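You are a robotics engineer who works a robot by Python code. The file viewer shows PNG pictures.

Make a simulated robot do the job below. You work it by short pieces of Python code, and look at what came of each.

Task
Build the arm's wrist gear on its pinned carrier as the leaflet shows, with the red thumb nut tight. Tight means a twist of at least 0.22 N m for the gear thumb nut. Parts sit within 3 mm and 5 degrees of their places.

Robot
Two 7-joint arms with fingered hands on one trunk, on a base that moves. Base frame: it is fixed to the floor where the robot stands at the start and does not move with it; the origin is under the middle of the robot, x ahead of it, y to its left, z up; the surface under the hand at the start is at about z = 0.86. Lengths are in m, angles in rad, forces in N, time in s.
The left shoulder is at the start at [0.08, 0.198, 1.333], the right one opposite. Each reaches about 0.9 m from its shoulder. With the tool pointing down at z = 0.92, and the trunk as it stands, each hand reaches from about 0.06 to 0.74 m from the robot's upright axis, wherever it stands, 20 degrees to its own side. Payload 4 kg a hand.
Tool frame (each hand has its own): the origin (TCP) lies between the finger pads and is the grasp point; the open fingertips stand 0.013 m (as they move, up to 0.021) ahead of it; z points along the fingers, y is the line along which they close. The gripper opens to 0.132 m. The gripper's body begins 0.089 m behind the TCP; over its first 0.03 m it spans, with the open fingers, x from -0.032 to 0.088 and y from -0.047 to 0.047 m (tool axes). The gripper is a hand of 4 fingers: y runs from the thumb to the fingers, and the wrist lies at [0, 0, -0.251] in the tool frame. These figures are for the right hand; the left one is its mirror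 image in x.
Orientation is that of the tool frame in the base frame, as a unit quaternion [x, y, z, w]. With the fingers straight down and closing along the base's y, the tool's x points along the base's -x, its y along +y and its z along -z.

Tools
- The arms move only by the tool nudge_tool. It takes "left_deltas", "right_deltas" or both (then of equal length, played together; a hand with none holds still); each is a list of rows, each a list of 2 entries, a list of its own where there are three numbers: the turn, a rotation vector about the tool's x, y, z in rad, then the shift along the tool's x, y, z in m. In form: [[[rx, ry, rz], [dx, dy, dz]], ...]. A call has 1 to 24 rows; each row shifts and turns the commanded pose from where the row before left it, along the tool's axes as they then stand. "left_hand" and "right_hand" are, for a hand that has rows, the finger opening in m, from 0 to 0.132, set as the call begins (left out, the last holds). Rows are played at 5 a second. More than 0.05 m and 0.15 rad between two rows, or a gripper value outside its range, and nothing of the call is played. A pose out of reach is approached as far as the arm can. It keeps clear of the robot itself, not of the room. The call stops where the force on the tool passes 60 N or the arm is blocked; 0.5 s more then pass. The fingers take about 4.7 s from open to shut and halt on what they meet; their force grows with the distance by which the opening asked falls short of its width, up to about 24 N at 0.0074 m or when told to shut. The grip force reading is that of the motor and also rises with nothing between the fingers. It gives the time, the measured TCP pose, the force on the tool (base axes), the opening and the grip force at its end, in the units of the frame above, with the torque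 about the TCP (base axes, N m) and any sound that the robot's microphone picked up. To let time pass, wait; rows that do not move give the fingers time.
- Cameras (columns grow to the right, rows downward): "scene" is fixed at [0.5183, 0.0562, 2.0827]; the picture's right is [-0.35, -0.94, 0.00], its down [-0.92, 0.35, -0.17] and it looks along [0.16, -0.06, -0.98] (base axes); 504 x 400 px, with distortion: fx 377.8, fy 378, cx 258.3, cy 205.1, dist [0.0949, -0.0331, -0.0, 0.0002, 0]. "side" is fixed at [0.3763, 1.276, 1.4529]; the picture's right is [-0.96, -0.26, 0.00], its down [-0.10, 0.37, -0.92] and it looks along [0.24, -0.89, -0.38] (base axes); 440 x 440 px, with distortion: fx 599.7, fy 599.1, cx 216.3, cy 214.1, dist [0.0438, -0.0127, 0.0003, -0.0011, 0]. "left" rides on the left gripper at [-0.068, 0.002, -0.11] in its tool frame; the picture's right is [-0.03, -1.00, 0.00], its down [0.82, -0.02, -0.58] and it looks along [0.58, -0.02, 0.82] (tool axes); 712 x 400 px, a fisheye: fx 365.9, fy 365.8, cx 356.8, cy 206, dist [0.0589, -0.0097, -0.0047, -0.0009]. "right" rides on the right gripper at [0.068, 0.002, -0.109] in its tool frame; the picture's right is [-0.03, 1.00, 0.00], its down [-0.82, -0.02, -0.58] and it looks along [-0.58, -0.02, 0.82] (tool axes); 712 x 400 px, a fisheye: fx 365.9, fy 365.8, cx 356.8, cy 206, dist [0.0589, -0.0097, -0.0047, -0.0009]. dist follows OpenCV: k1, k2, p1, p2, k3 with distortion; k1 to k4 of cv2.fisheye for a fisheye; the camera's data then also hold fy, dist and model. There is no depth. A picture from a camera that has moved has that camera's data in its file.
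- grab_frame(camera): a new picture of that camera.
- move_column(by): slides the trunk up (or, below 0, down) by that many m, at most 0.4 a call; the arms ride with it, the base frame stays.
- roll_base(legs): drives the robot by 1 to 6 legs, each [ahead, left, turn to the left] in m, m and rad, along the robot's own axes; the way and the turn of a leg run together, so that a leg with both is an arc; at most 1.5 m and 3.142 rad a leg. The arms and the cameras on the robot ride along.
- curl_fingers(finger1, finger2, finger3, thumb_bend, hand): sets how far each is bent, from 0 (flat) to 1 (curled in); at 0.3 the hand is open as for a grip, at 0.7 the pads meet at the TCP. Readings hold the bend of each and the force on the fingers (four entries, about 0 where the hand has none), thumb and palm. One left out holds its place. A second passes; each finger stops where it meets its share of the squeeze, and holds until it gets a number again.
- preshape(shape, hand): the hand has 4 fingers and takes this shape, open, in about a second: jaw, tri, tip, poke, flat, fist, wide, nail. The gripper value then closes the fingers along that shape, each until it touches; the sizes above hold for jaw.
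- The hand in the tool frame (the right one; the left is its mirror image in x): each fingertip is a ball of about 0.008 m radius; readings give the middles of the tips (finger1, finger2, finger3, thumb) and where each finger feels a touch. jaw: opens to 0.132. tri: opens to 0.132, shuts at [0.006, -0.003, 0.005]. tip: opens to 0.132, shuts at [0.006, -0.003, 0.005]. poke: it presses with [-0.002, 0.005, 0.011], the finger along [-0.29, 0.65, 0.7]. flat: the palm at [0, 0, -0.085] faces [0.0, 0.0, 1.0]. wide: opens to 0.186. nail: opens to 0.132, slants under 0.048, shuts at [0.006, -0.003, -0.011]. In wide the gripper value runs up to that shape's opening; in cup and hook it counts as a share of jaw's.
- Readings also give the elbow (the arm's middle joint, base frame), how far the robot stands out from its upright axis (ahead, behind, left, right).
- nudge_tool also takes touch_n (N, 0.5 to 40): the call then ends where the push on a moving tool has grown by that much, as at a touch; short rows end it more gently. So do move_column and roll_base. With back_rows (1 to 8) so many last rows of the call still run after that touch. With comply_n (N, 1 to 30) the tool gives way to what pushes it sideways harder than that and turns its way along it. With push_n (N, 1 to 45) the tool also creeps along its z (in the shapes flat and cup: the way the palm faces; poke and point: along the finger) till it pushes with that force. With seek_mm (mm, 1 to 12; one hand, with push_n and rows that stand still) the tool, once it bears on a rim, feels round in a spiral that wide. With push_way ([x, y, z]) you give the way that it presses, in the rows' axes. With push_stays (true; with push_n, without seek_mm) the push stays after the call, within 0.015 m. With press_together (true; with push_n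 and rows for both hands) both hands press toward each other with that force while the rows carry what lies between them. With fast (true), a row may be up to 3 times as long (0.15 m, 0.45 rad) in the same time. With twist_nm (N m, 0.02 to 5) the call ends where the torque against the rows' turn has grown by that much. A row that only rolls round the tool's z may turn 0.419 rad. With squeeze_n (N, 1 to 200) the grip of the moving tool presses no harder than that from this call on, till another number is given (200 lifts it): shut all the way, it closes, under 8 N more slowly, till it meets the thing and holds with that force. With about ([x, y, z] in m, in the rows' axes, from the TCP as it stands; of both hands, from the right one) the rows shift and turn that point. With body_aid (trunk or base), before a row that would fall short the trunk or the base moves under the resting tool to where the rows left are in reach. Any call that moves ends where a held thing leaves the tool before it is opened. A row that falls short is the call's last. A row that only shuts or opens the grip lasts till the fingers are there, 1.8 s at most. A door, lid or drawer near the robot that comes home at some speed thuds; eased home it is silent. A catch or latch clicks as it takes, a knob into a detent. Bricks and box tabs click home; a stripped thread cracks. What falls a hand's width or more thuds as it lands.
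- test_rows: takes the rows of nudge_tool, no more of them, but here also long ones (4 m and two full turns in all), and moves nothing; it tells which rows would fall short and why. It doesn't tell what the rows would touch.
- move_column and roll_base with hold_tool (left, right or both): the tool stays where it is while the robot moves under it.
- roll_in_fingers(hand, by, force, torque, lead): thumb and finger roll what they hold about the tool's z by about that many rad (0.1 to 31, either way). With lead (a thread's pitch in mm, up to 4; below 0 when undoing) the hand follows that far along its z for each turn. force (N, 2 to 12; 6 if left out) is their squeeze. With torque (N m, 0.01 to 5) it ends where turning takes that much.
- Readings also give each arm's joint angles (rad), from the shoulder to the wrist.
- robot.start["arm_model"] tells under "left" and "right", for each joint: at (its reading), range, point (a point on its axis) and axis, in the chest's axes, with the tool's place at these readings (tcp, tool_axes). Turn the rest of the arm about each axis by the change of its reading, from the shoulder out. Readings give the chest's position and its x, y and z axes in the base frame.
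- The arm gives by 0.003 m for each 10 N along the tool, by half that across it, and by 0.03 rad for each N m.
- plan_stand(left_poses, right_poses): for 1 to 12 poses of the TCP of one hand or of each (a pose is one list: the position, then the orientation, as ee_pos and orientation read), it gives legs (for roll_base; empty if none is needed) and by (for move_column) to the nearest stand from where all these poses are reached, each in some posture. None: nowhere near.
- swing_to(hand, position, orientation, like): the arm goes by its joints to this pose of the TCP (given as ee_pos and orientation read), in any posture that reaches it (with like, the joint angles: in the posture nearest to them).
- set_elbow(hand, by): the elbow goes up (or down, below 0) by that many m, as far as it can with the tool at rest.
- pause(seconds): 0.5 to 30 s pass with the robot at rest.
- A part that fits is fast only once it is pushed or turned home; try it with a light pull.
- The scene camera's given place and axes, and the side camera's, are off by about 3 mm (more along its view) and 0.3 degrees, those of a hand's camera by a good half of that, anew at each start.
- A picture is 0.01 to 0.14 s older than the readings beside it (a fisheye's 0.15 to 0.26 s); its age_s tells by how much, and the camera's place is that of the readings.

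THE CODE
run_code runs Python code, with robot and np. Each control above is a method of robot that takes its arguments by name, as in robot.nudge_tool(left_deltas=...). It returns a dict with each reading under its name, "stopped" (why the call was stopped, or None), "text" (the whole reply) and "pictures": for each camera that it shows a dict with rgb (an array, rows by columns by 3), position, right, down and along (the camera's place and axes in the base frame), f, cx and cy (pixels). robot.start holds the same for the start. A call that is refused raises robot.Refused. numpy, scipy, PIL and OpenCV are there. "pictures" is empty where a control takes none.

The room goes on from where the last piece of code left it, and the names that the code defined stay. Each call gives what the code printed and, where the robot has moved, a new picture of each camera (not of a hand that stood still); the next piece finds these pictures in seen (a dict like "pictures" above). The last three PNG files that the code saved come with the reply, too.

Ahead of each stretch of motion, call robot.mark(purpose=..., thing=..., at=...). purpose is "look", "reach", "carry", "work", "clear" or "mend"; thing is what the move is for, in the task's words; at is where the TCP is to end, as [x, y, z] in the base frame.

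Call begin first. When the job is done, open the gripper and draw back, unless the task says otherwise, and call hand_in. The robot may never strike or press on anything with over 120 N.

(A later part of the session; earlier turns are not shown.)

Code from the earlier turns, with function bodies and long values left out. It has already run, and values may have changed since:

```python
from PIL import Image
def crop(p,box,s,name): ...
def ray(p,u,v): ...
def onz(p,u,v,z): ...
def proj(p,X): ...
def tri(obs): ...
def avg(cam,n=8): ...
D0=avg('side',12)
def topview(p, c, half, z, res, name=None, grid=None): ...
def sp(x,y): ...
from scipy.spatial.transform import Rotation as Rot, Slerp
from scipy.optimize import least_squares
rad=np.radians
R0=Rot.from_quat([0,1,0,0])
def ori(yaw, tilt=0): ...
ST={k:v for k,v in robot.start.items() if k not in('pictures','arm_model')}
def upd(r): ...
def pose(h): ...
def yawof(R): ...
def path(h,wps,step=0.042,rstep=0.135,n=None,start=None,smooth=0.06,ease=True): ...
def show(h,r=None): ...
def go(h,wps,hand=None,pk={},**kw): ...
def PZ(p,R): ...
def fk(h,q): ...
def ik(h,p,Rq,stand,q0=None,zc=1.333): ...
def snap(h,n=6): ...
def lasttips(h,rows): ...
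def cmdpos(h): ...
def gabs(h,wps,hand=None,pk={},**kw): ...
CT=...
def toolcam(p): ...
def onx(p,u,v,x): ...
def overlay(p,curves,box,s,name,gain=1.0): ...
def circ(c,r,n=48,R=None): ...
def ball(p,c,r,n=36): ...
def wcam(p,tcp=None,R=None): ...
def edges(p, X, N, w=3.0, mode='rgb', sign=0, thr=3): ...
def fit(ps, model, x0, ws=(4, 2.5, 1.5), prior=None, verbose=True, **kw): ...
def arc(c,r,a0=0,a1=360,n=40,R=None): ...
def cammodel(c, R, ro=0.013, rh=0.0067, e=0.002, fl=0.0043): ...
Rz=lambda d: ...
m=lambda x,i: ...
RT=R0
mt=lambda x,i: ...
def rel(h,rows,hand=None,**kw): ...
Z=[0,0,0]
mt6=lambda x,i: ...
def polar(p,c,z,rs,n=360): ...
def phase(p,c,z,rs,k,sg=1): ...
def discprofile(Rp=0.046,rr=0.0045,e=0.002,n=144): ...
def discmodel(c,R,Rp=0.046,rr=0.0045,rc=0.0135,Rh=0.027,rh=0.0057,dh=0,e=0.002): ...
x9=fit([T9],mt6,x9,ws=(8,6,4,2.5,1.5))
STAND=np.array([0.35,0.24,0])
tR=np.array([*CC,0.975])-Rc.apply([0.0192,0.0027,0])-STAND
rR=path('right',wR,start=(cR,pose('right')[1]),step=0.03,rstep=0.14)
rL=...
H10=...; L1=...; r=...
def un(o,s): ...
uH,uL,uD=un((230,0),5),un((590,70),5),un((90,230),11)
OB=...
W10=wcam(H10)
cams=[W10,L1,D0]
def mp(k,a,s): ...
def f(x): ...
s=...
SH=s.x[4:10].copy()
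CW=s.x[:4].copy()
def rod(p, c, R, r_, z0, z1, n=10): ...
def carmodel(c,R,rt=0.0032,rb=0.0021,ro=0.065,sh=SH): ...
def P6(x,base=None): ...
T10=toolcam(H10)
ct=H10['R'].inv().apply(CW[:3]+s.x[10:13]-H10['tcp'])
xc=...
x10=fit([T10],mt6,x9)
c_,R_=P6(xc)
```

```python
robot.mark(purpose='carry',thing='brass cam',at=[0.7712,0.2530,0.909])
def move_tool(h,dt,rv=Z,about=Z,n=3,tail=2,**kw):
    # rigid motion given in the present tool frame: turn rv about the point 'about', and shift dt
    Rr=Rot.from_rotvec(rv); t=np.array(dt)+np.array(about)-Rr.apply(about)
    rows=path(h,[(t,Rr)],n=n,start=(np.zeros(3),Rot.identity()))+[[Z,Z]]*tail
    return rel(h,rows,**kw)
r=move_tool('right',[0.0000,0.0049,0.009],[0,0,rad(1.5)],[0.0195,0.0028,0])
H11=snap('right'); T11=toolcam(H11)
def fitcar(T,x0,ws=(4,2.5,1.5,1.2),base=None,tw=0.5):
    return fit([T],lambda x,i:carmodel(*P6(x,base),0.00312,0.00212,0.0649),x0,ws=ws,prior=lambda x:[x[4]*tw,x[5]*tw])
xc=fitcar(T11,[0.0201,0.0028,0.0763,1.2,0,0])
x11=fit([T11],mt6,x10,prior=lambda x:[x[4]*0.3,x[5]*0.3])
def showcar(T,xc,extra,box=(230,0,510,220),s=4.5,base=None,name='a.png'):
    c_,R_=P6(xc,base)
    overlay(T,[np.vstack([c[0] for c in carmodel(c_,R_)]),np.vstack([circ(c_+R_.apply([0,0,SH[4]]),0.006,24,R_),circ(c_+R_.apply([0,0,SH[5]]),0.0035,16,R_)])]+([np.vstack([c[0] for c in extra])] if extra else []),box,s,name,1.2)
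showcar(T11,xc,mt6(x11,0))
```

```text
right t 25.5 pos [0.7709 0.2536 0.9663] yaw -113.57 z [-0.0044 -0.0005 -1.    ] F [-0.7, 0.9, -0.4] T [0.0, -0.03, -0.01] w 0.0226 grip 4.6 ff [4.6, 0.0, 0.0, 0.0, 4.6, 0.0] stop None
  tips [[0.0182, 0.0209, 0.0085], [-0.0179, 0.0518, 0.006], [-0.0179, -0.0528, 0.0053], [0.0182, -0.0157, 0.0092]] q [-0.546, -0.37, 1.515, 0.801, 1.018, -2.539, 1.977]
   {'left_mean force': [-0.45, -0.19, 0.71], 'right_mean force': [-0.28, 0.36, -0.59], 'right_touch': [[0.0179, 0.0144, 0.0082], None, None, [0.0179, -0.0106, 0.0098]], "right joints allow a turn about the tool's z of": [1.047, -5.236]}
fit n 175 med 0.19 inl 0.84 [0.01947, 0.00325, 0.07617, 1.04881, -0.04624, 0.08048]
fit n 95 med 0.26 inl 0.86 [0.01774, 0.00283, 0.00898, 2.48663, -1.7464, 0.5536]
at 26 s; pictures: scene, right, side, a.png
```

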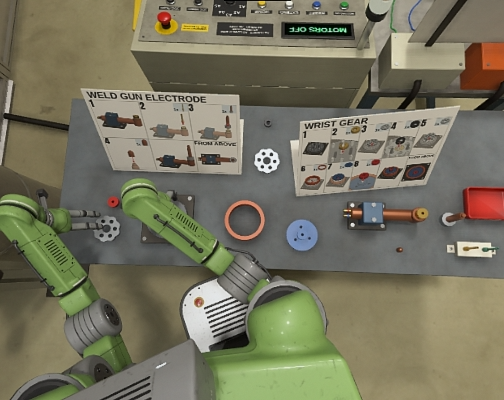

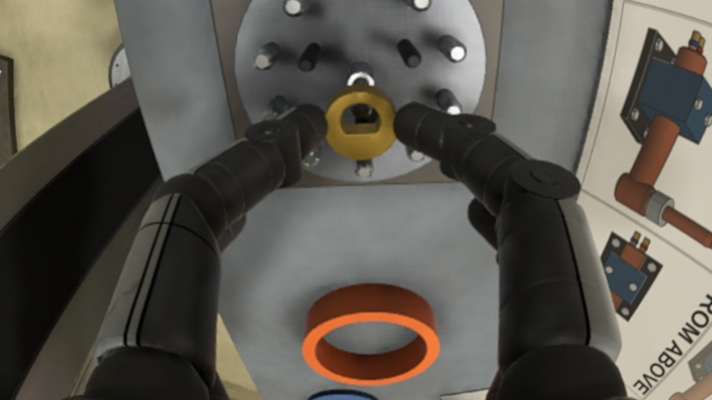

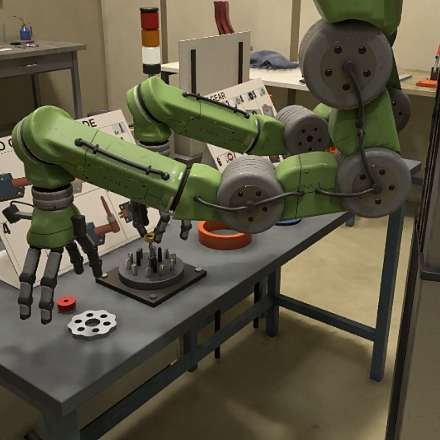

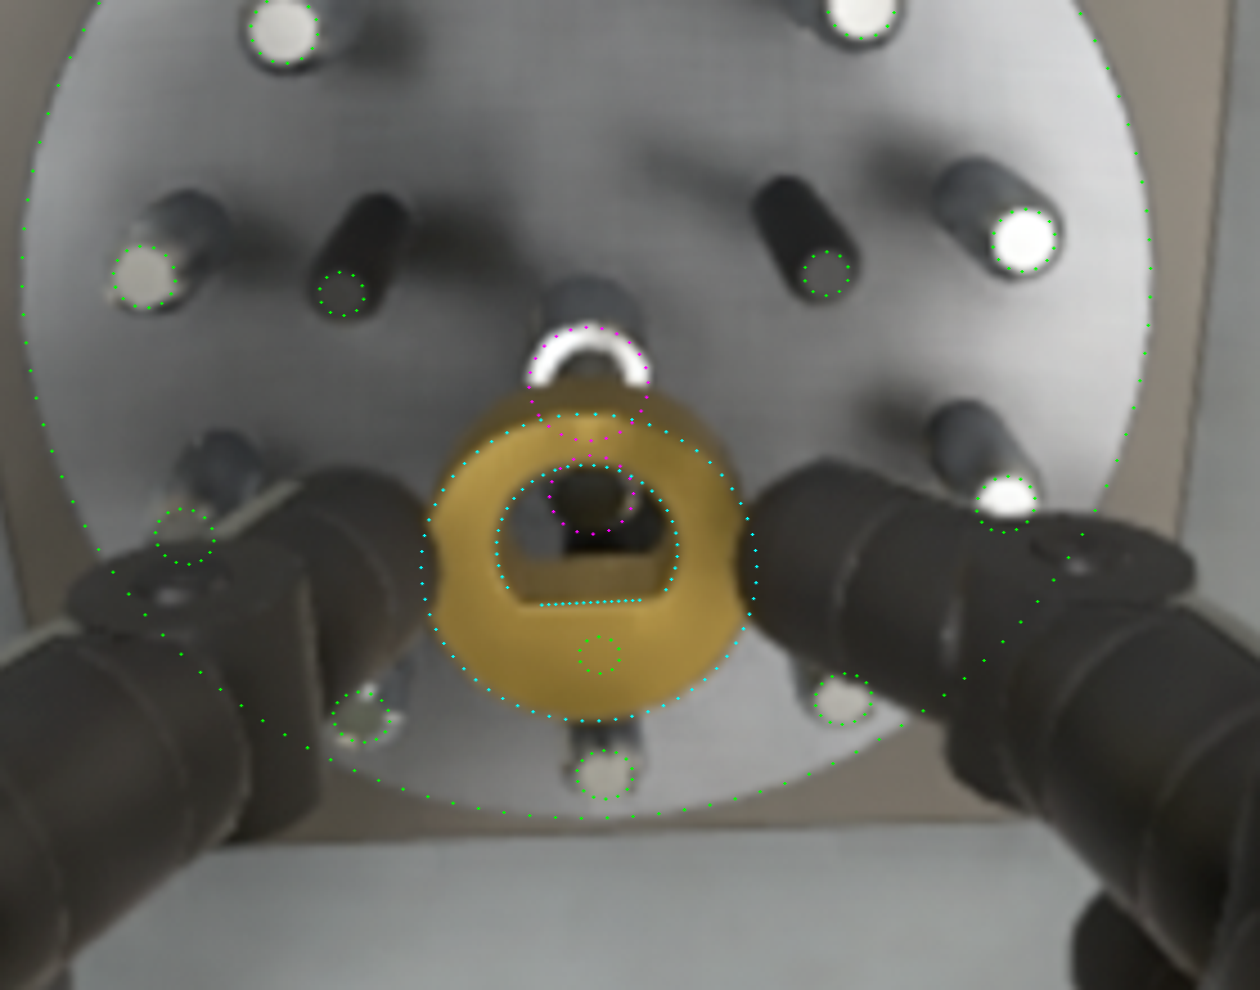

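```python
r=rel('right',[[Z,[-0.0006,0.0004,0.002]]]+[[Z,[0,0,0.002]]]*3+[[Z,[0,0,0.004]]]*6+[[Z,Z]]*2,touch_n=2.5)
H12=snap('right'); T12=toolcam(H12)
xc=fitcar(T12,[0.0201,0.0028,H12['tcp'][2]-0.8898,1.0,0,0])
x12=fit([T12],mt6,x11,prior=lambda x:[x[4]*0.3,x[5]*0.3])
showcar(T12,xc,mt6(x12,0),(200,0,530,250),4)
```

```text
right t 28.1 pos [0.7696 0.2521 0.935 ] yaw -113.57 z [-0.0044 -0.0005 -1.    ] F [-0.4, 0.3, -0.6] T [-0.02, 0.01, -0.02] w 0.0226 grip 4.3 ff [4.6, 0.0, 0.0, 0.1, 4.6, 0.1] stop None
  tips [[0.0182, 0.0209, 0.0085], [-0.0179, 0.0518, 0.006], [-0.0179, -0.0528, 0.0053], [0.0182, -0.0157, 0.0092]] q [-0.545, -0.368, 1.41, 0.855, 0.937, -2.436, 1.895]
   {'left_mean force': [-0.28, 0.06, -0.11], 'right_mean force': [-0.24, -0.17, -0.02], 'right_touch': [[0.0182, 0.015, 0.01], None, None, [0.0183, -0.0111, 0.0097]], "right joints allow a turn about the tool's z of": [1.222, -5.236]}
fit n 166 med 0.20 inl 0.90 [0.02075, 0.00244, 0.04362, 1.05398, 0.02303, 0.06323]
fit n 93 med 0.20 inl 0.80 [0.01761, 0.00284, 0.00956, 2.55231, -1.17677, -0.24674]
at 28 s; pictures: scene, right, side, a.png
```

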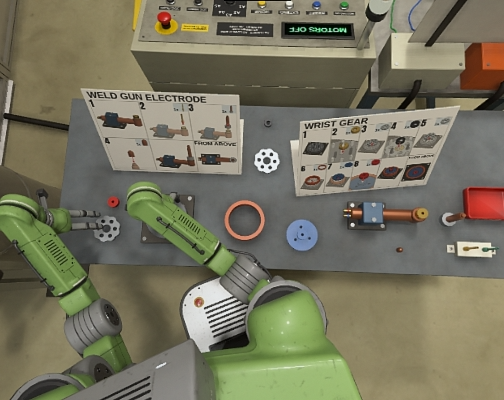

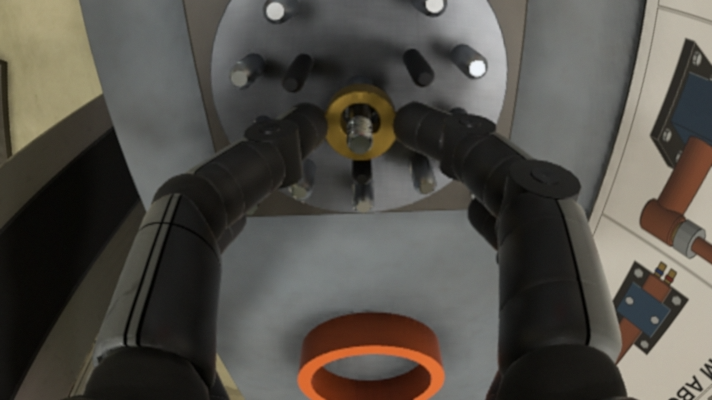

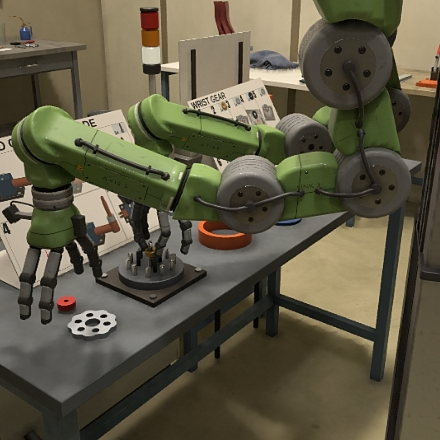

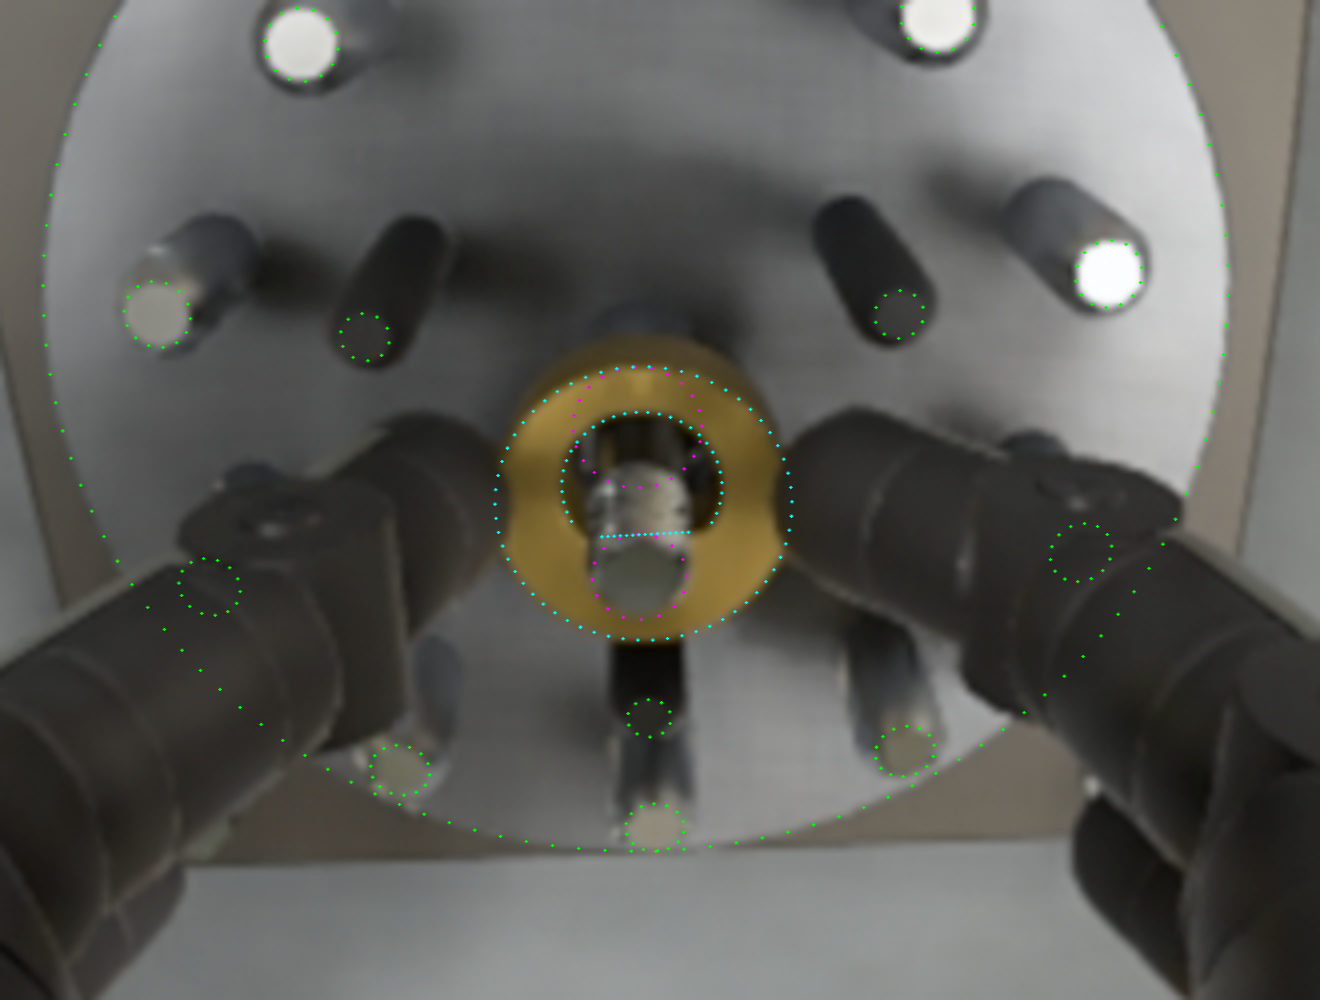

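```python
r=rel('right',[[Z,[0.0011,-0.0004,0.001]]]+[[Z,[0,0,0.001]]]*5+[[Z,[0,0,0.0025]]]*7+[[Z,[0,0,0.001]]]*5,touch_n=2.5)
H13=snap('right'); T13=toolcam(H13)
xc=fitcar(T13,[0.0197,0.0028,H13['tcp'][2]-0.8905,1.0,0,0],ws=(6,4,2.5,1.5,1.2))
x13=fit([T13],mt6,x12,prior=lambda x:[x[4]*0.3,x[5]*0.3])
showcar(T13,xc,mt6(x13,0),(180,0,550,270),3.6)
```

```text
right t 32.1 pos [0.7709 0.2536 0.9092] yaw -113.57 z [-0.0055  0.0012 -1.    ] F [-2.3, -0.2, -0.2] T [0.0, 0.03, 0.04] w 0.0226 grip 4.2 ff [3.6, 0.1, 0.0, 0.1, 5.1, 0.1] stop stopped in row 17 (right hand): the force on the tool changed by as much as was asked; the commanded pose now lies on the row's line, as far along as the tool got
  tips [[0.0182, 0.0209, 0.0085], [-0.0181, 0.0597, 0.006], [-0.0177, -0.0605, 0.0063], [0.0182, -0.0157, 0.0092]] q [-0.545, -0.351, 1.328, 0.873, 0.878, -2.351, 1.836]
   {'right_touch': [[0.0184, 0.0149, 0.0092], None, None, [0.0171, -0.0115, 0.0103]], "right joints allow a turn about the tool's z of": [1.222, -5.236], 'stopped in row 17 (right hand)': "the force on the tool changed by as much as was asked; the commanded pose now lies on the row's line, as far along as the tool got"}
fit n 170 med 0.22 inl 0.91 [0.01925, 0.00223, 0.01859, 1.00804, -0.00897, 0.01274]
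fit n 77 med 0.17 inl 0.79 [0.01717, 0.0025, 0.00983, -4.98415, -0.32059, -1.12066]
at 32 s; pictures: scene, right, side, a.png
```

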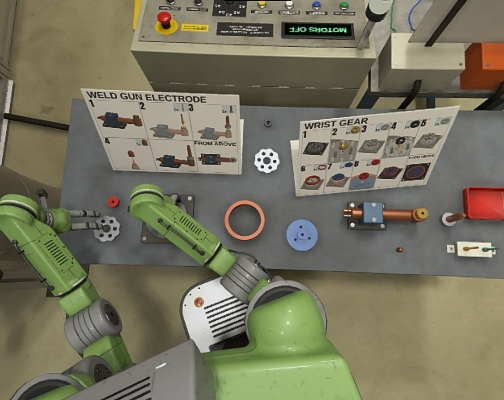

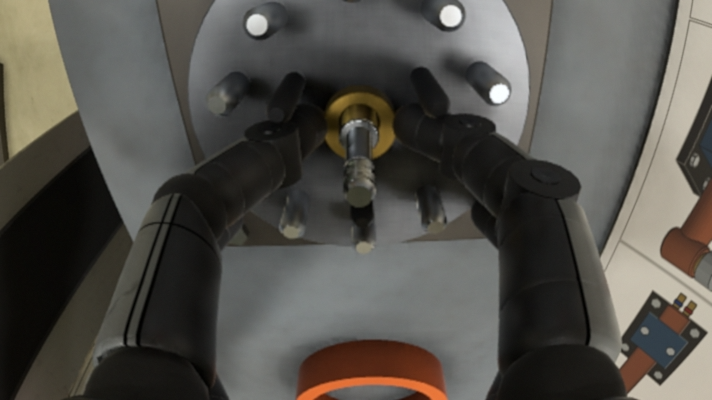

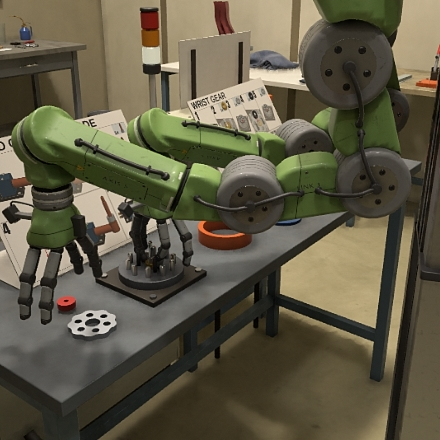

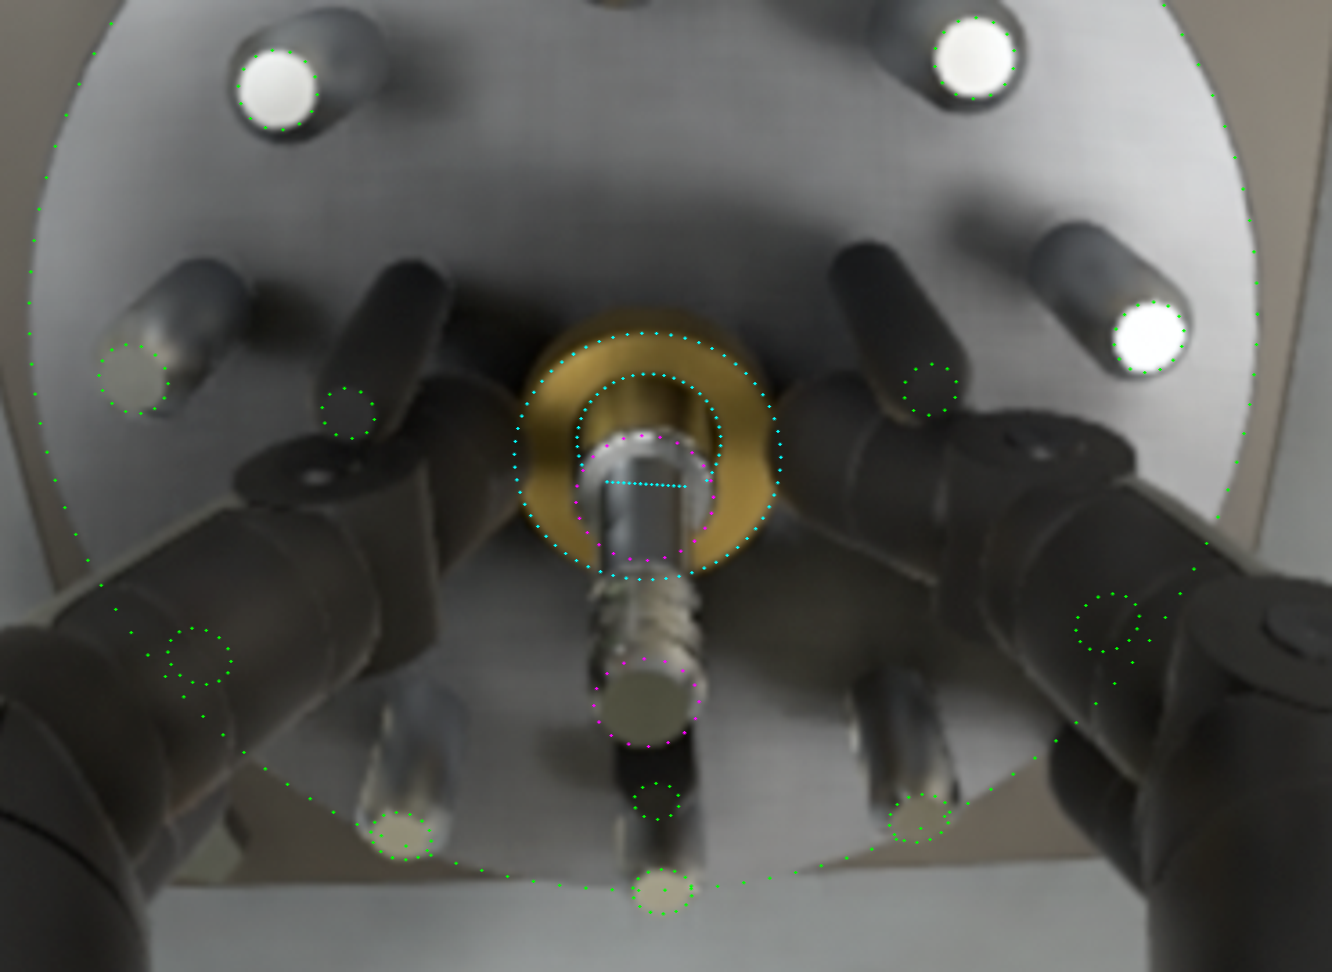

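```python
robot.mark(purpose='clear',thing='brass cam',at=[0.771,0.254,0.972])
r=upd(robot.curl_fingers(finger1=0.57,thumb_bend=0.595,hand='right')); show('right',r); print(ST['right_bend'])
TL1=toolcam(L1)
i1=overlay(TL1,[ball(TL1,c,0.008) for c in L1['tips']],(100,100,240,260),5,None,1.8)
i2=overlay(TL1,[ball(TL1,c,0.008) for c in L1['tips']],(480,100,620,260),5,None,1.8)
Image.fromarray(np.hstack([i1,i2])).save('a.png')
WL1=wcam(L1,cmdpos('left')); g=onz(WL1,454,115,0.869)
md=lambda x,i:discmodel([x[0],x[1],0.869],Rz(x[2]),0.046,*x[3:9])
xa=fit([WL1],md,[g[0],g[1],7.3,0.0055,0.0135,0.026,0.006,0,0.002])
overlay(WL1,[c[0] for c in md(xa,0)],(370,30,540,190),6,'b.png',1.0)
```

```text
right t 33.4 pos [0.7712 0.2536 0.9087] yaw -113.57 z [-0.0044 -0.0005 -1.    ] F [0.6, -0.1, -0.7] T [0.04, -0.02, 0.01] w 0.0435 grip 0.0 ff [0.1, 0.0, 0.0, 0.1, 0.0, 0.1] stop None
  tips [[0.0187, 0.0325, 0.0059], [-0.018, 0.0646, 0.0046], [-0.0184, -0.0645, 0.0048], [0.018, -0.0266, 0.0062]] q [-0.546, -0.351, 1.328, 0.874, 0.876, -2.349, 1.834]
   {'left_mean force': [-0.07, 0.11, 0.14], 'right_mean force': [-0.24, -0.35, -0.2]}
[0.55, 0.36, 0.36, 0.59]
fit n 304 med 0.10 inl 1.00 [0.81756, 0.46021, 7.12505, 0.00494, 0.01322, 0.02629, 0.00633, -0.03422, 0.00199]
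at 33 s; pictures: scene, right, side, a.png, b.png
```

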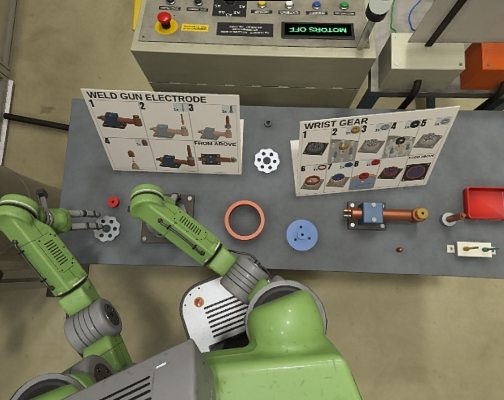

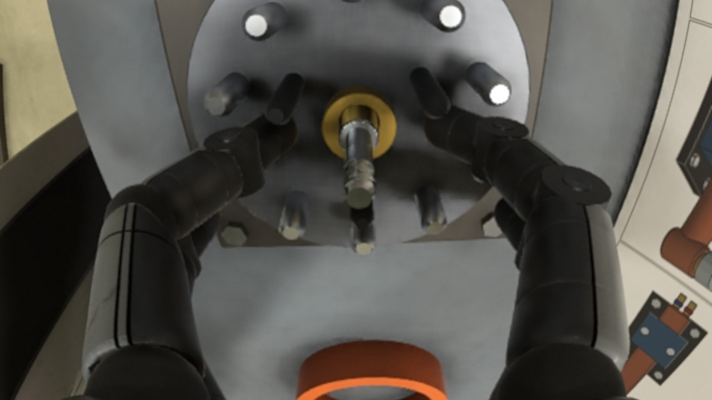

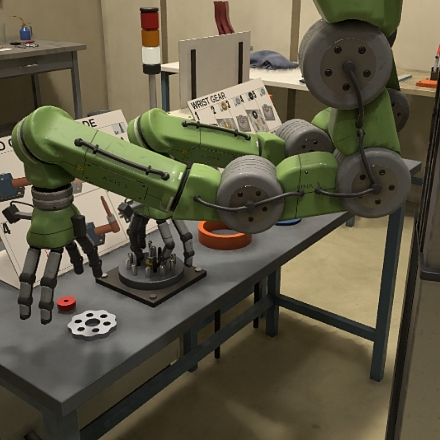

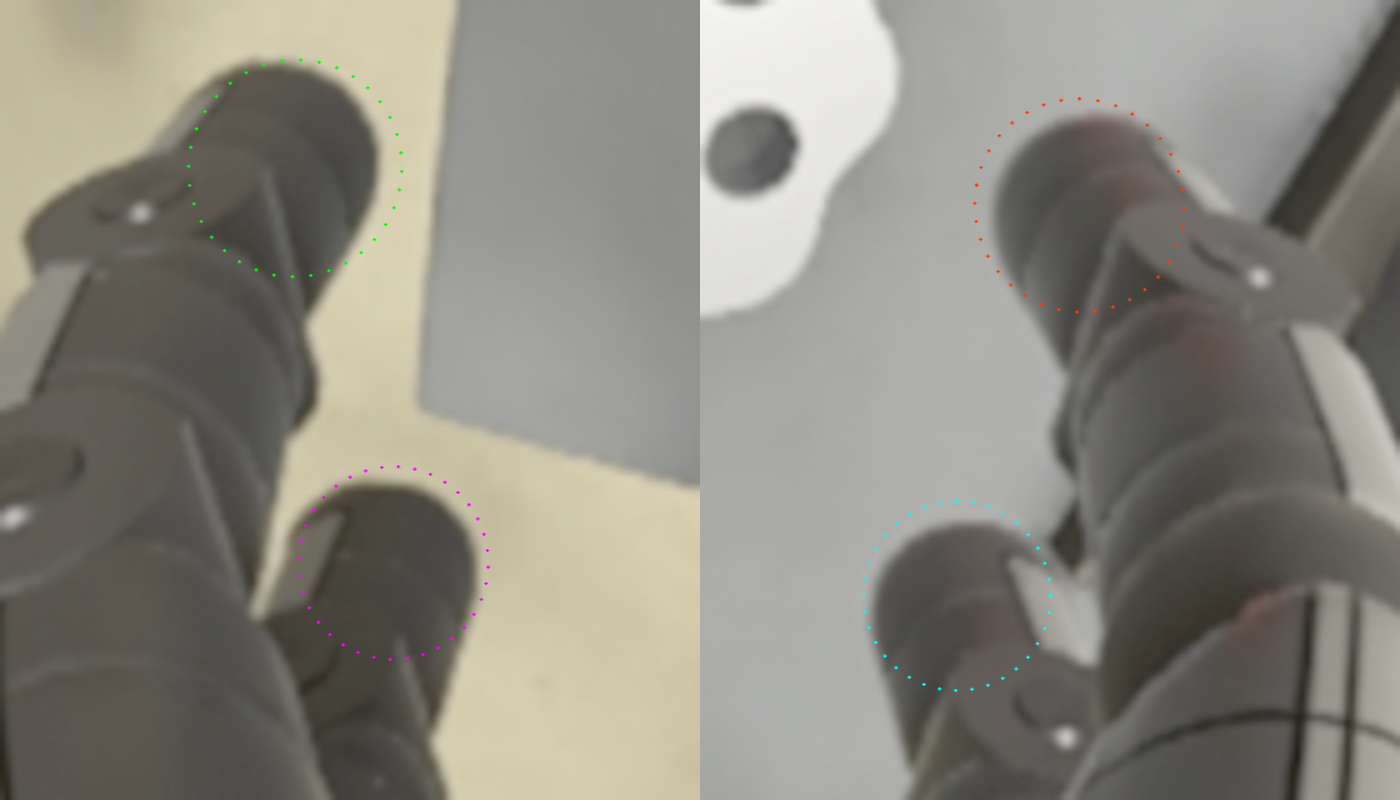

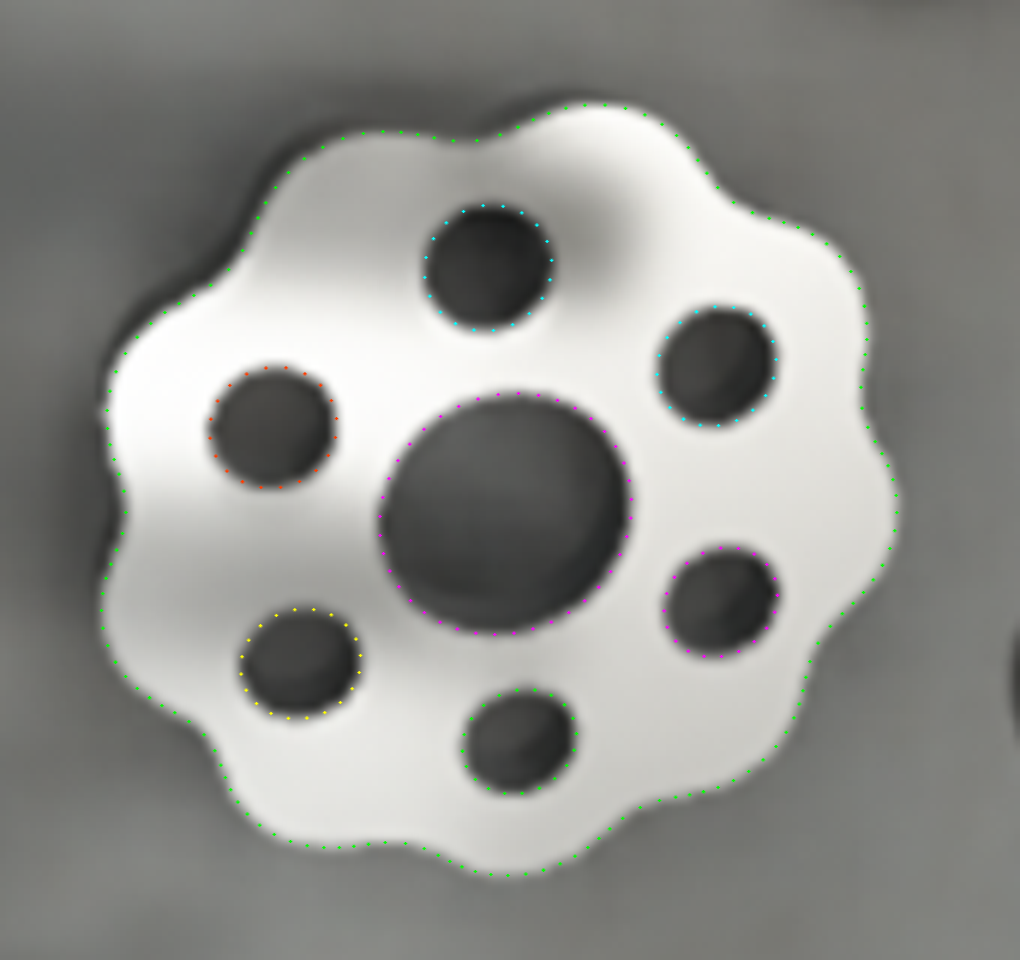

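```python
CT['left']['position']=np.array([-0.0679,0.0018,-0.1076])
from scipy.spatial import cKDTree
def quad(a,b,c,n=70,m_=50):
    a,b,c=map(np.array,(a,b,c)); return np.array([a+(b-a)*u+(c-a)*v for u in np.linspace(0,1,n) for v in np.linspace(0,1,m_)])
OBS=np.vstack([quad([0.85,-0.183,1.13],[0.7415,-0.589,1.128],[0.706,-0.144,0.865]),quad([0.84,-0.001,0.865],[0.998,0.388,0.865],[0.978,-0.058,1.128])])
KT=cKDTree(OBS); STD=(0.346,0.2415,0.0)
def clear(h,rows,w=0.05,start=None):
    p,Rq=start if start else pose(h); sx=1 if h=='right' else -1; out=[]
    sph=[([sx*0.07,0,-0.115],0.028,'cam'),([0,0,-0.11],0.057,'body'),([0,0,-0.15],0.047,'body'),([0,0,-0.2],0.047,'wrist'),([0,0,-0.251],0.055,'wrist')]+[([a,b*(w/2+y),z],0.011,'fing') for a in(-.018,.018) for b in(-1,1) for y,z in((0.008,0.005),(0.018,-0.02),(0.027,-0.046))]
    sh=np.array([STD[0]+0.08,STD[1]-sx*0.198,1.10])
    for rv,d in rows:
        p=p+Rq.apply(d); Rq=Rq*Rot.from_rotvec(rv); wr=p+Rq.apply([0,0,-0.251]); u=(sh-wr)/np.linalg.norm(sh-wr)
        ds=[(KT.query(p+Rq.apply(c))[0]-r_,n) for c,r_,n in sph]+[(KT.query(wr+u*k)[0]-0.045,'fore') for k in np.arange(0.03,0.3,0.03)]
        d_,n=min(ds); out.append('%d%s'%(d_*1000,n[0:2]))
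    print(' '.join(out))
cL=cmdpos('left'); WL1=wcam(L1,cL)
xa=fit([WL1],md,xa); DP=[0.046,0.0054,0.0131,0.026,0.00627,0,0.002]
RgL=ori(xa[2]+240+18-270); tL=np.array([xa[0],xa[1],0.882])-RgL.apply([-0.018,0.002,0]); print(tL,yawof(RgL))
rL=path('left',[(tL+[0.004,0.008,0.03],RgL),(tL,RgL)],start=(cL,pose('left')[1]),n=8,smooth=0.1)
cR=cmdpos('right'); RR=pose('right')[1]; up=cR+[0,0,0.06]
tB=np.array([0.9717,-0.1467,0.905])-ori(39).apply([0.018,0,0])
rR=path('right',[([0.745,0.06,0.965],ori(-62)),([0.80,-0.075,0.945],ori(-25)),([0.91,-0.12,0.925],ori(0)),(tB,ori(39))],start=(up,RR),rstep=0.135,step=0.04)
print(len(rR)); clear('right',rR,0.06,(up,RR))
print(robot.test_rows(left_deltas=rL+[[Z,[0,0,0.009]]])['text'].split('\n')[0])
print(robot.test_rows(right_deltas=[[Z,[0,0,-0.06]]]+rR[:-1]+[[rR[-1][0],list(np.array(rR[-1][1])+[0,0,0.032])]])['text'].split('\n')[0])
```

```text
fit n 304 med 0.10 inl 1.00 [0.8184, 0.46065, 7.1135, 0.0054, 0.01307, 0.02599, 0.00626, -0.03279, 0.00196]
[0.8003 0.4602 0.882 ] -4.886503443690288
21
139fi 131fi 124fi 117fi 110fi 104fi 95fi 83fi 67fi 51fi 38fi 31fi 22fi 12fi 20fi 25bo 28bo 28wr 26wr 26wr 27wr
every row is in reach
every row is in reach
at 33 s; pictures: scene, side
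```

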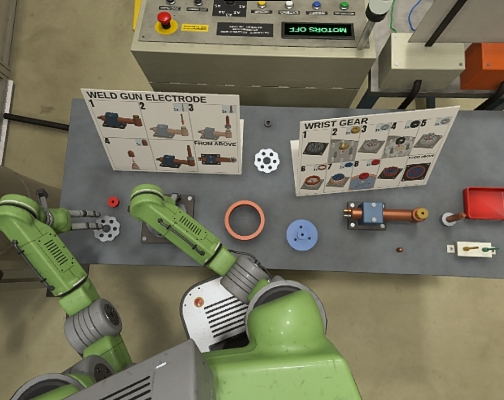

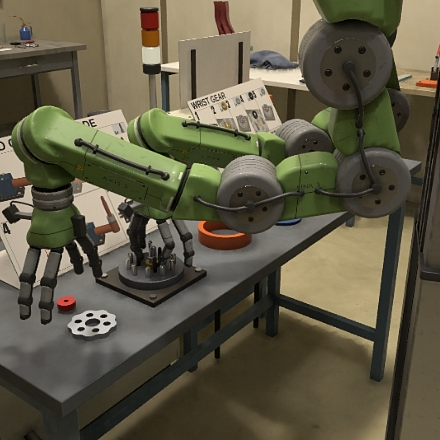

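```python
r=rel('right',[[Z,[0,0,-0.012]],[Z,[0,0,-0.024]],[Z,[0,0,-0.024]]])
H14=snap('right')
rR=path('right',[([0.745,0.05,0.968],ori(-58)),([0.79,-0.085,0.955],ori(-22))],start=(cmdpos('right'),pose('right')[1]),rstep=0.135,step=0.038,smooth=0.12)
clear('right',rR,0.07)
rL=path('left',[(tL+[0.004,0.008,0.03],RgL),(tL,RgL)],start=(cmdpos('left'),pose('left')[1]),n=len(rR)-2,smooth=0.1)+[[Z,Z]]*3; rR=rR+[[Z,Z]]
robot.mark(purpose='reach',thing='first lobed disc',at=[tL[0],tL[1],0.874])
r=upd(robot.nudge_tool(left_deltas=rL,right_deltas=rR,left_hand=0.098,right_hand=0.042)); show('right',r); show('left')
H15=snap('right'); L2=snap('left'); TL2=toolcam(L2)
RTL=R0
mdt=lambda x,i:discmodel(*P6(x),*DP)
xd=fit([TL2],mdt,[-0.018,0.002,0.013,252,0,0],ws=(8,5,3,1.5))
overlay(TL2,[np.vstack([c[0] for c in mdt(xd,0)])],(150,0,560,290),3.3,'a.png',1.0)
```

```text
right t 34.5 pos [0.7699 0.252  0.9687] yaw -113.57 z [-0.0028  0.0006 -1.    ] F [0.4, 0.0, -0.1] T [-0.01, 0.03, 0.02] w 0.0422 grip 0.1 ff [0.0, 0.0, 0.1, 0.0, 0.0, 0.1] stop None
  tips [[0.0179, 0.0317, 0.0047], [-0.018, 0.0646, 0.0046], [-0.0184, -0.0645, 0.0048], [0.018, -0.0266, 0.0062]] q [-0.543, -0.389, 1.553, 0.777, 1.002, -2.522, 1.96]
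   {"right joints allow a turn about the tool's z of": [1.047, -5.236]}
135fi 127fi 120fi 114fi 108fi 102fi 96fi 87fi 75fi 62fi 50fi 17fi 2fi
right t 38.4 pos [ 0.7881 -0.0852  0.9568] yaw -22.49 z [ 0.0004  0.002  -1.    ] F [-0.2, -0.4, -0.1] T [0.0, 0.0, -0.04] w 0.0421 grip 0.0 ff [0.0, 0.0, 0.0, 0.0, 0.0, 0.0] stop None
  tips [[0.018, 0.0291, 0.0054], [-0.0174, 0.0293, 0.0052], [-0.018, -0.0296, 0.0048], [0.0178, -0.0291, 0.0042]] q [0.34, -0.443, 1.445, 0.976, 1.066, -2.601, -0.45]
   {"left joints allow a turn about the tool's z of": [0.524, -5.934], "right joints allow a turn about the tool's z of": [3.491, -2.793]}
left t 38.4 pos [0.8005 0.4611 0.884 ] yaw -5.04 z [-0.0021 -0.0019 -1.    ] F [-0.6, 0.0, 0.3] T [-0.01, 0.0, -0.01] w 0.0962 grip 0.1 ff [0.0, 0.0, 0.0, 0.0, 0.0, 0.0] stop None
  tips [[-0.0179, 0.0561, 0.006], [0.0174, 0.0565, 0.006], [0.0183, -0.0562, 0.0062], [-0.0176, -0.0571, 0.0048]] q [0.063, -0.482, 1.328, 0.96, 2.323, 2.272, -2.545]
fit n 303 med 0.30 inl 0.91 [-0.01691, 0.00301, 0.01421, 252.06284, -0.27392, -0.29911]
at 38 s; pictures: scene, right, left, side, a.png
```

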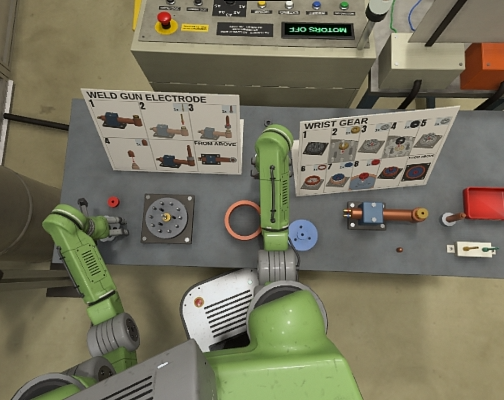

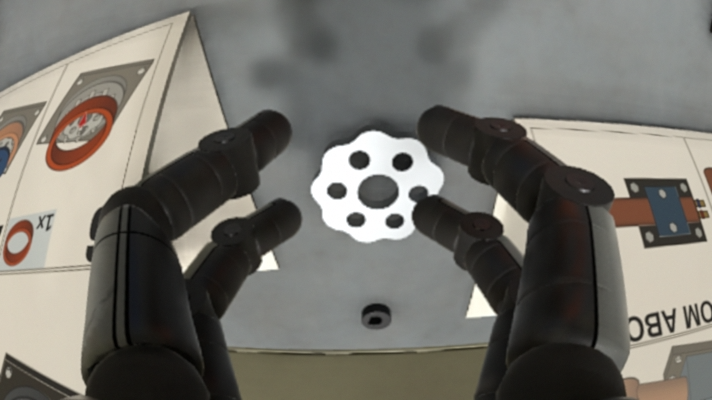

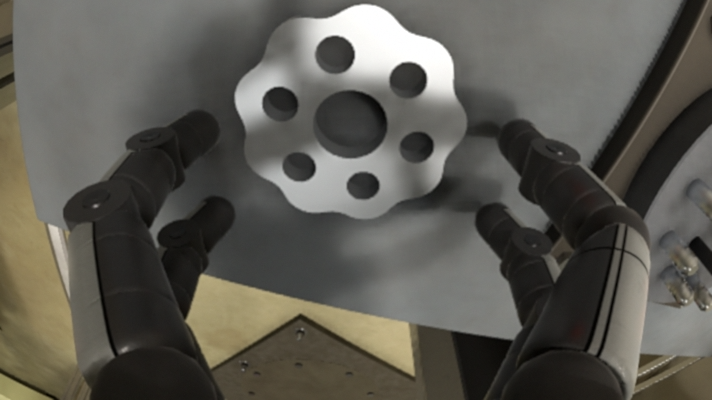

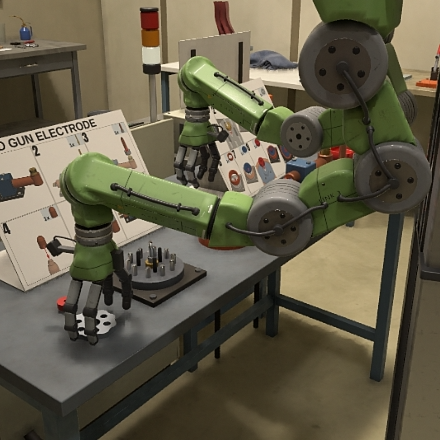

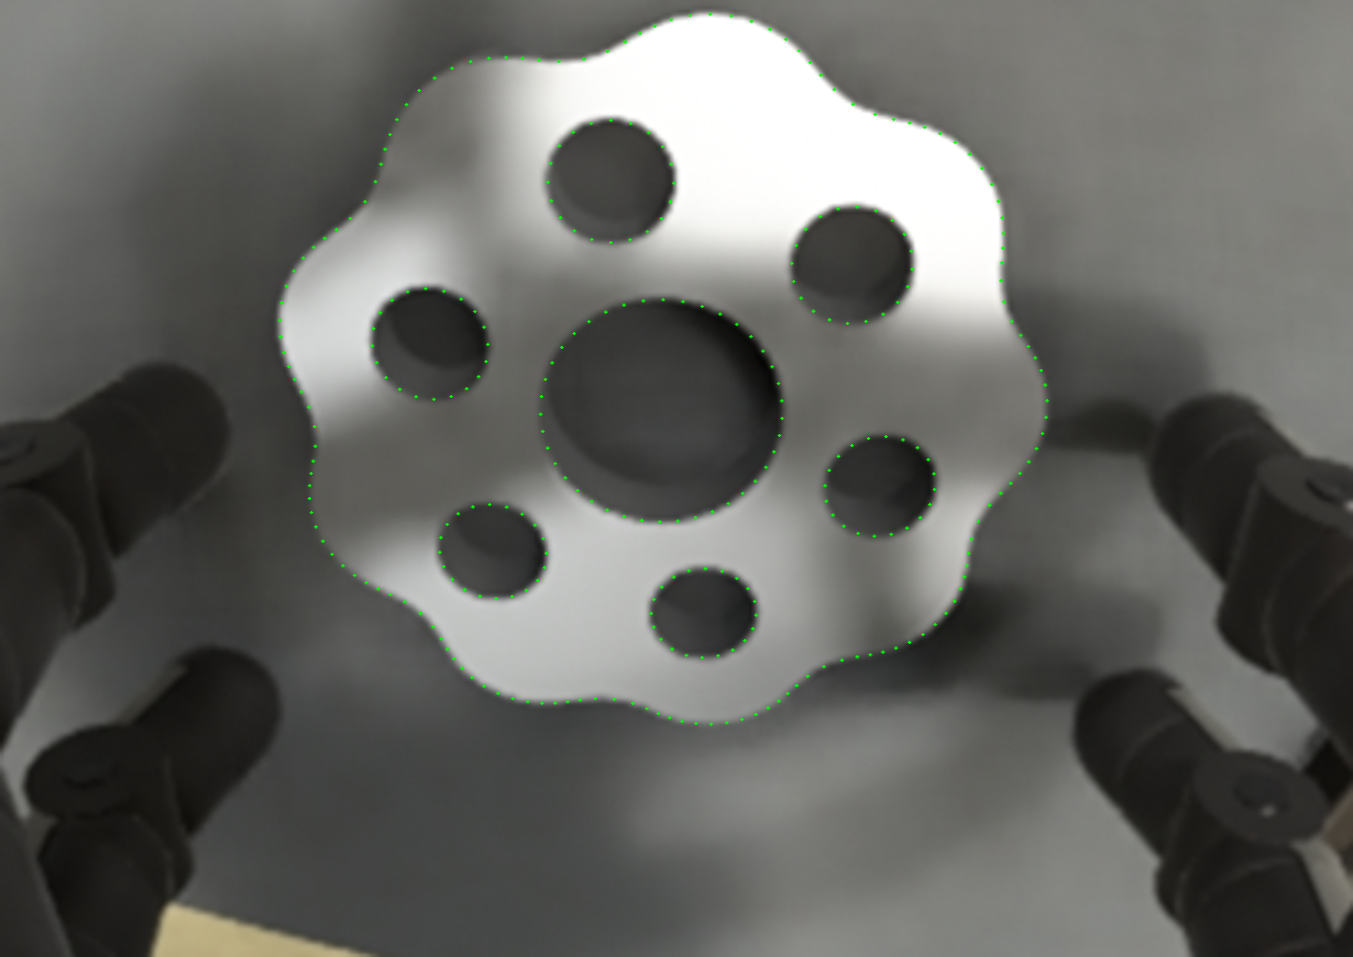

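```python
r=rel('left',[[Z,[0.0011,0.001,0.003]],[Z,[0,0,0.002]]]+[[Z,[0,0,0.0008]]]*8+[[Z,[0,0,-0.0007]]],touch_n=2.5,back_rows=1)
L3=snap('left'); TL3=toolcam(L3)
xd=fit([TL3],mdt,[-0.018,0.002,0.0065,252,0,0],ws=(8,5,3,1.5))
overlay(TL3,[np.vstack([c[0] for c in mdt(xd,0)]),circ(xd[:3]+[0,0,0.008],0.0131)],(150,0,560,290),3.3,'a.png',1.3)
```

```text
left t 41.5 pos [0.8001 0.4611 0.8745] yaw -4.93 z [-0.0021 -0.0019 -1.    ] F [-0.4, 0.0, 0.0] T [-0.06, 0.0, 0.0] w 0.0981 grip 0.1 ff [0.0, 0.0, 0.1, 0.0, 0.1, 0.1] stop None
  tips [[-0.0175, 0.0572, 0.0049], [0.0179, 0.0564, 0.0049], [0.0177, -0.0567, 0.0051], [-0.0176, -0.0571, 0.0048]] q [0.065, -0.483, 1.302, 0.97, 2.342, 2.243, -2.529]
   {"left joints allow a turn about the tool's z of": [0.524, -5.934], 'a touch in row 10; it went on from row 11': ''}
fit n 298 med 0.30 inl 0.83 [-0.01902, 0.00145, 0.00505, 252.07179, -0.23324, -0.29273]
at 41 s; pictures: scene, left, side, a.png
```

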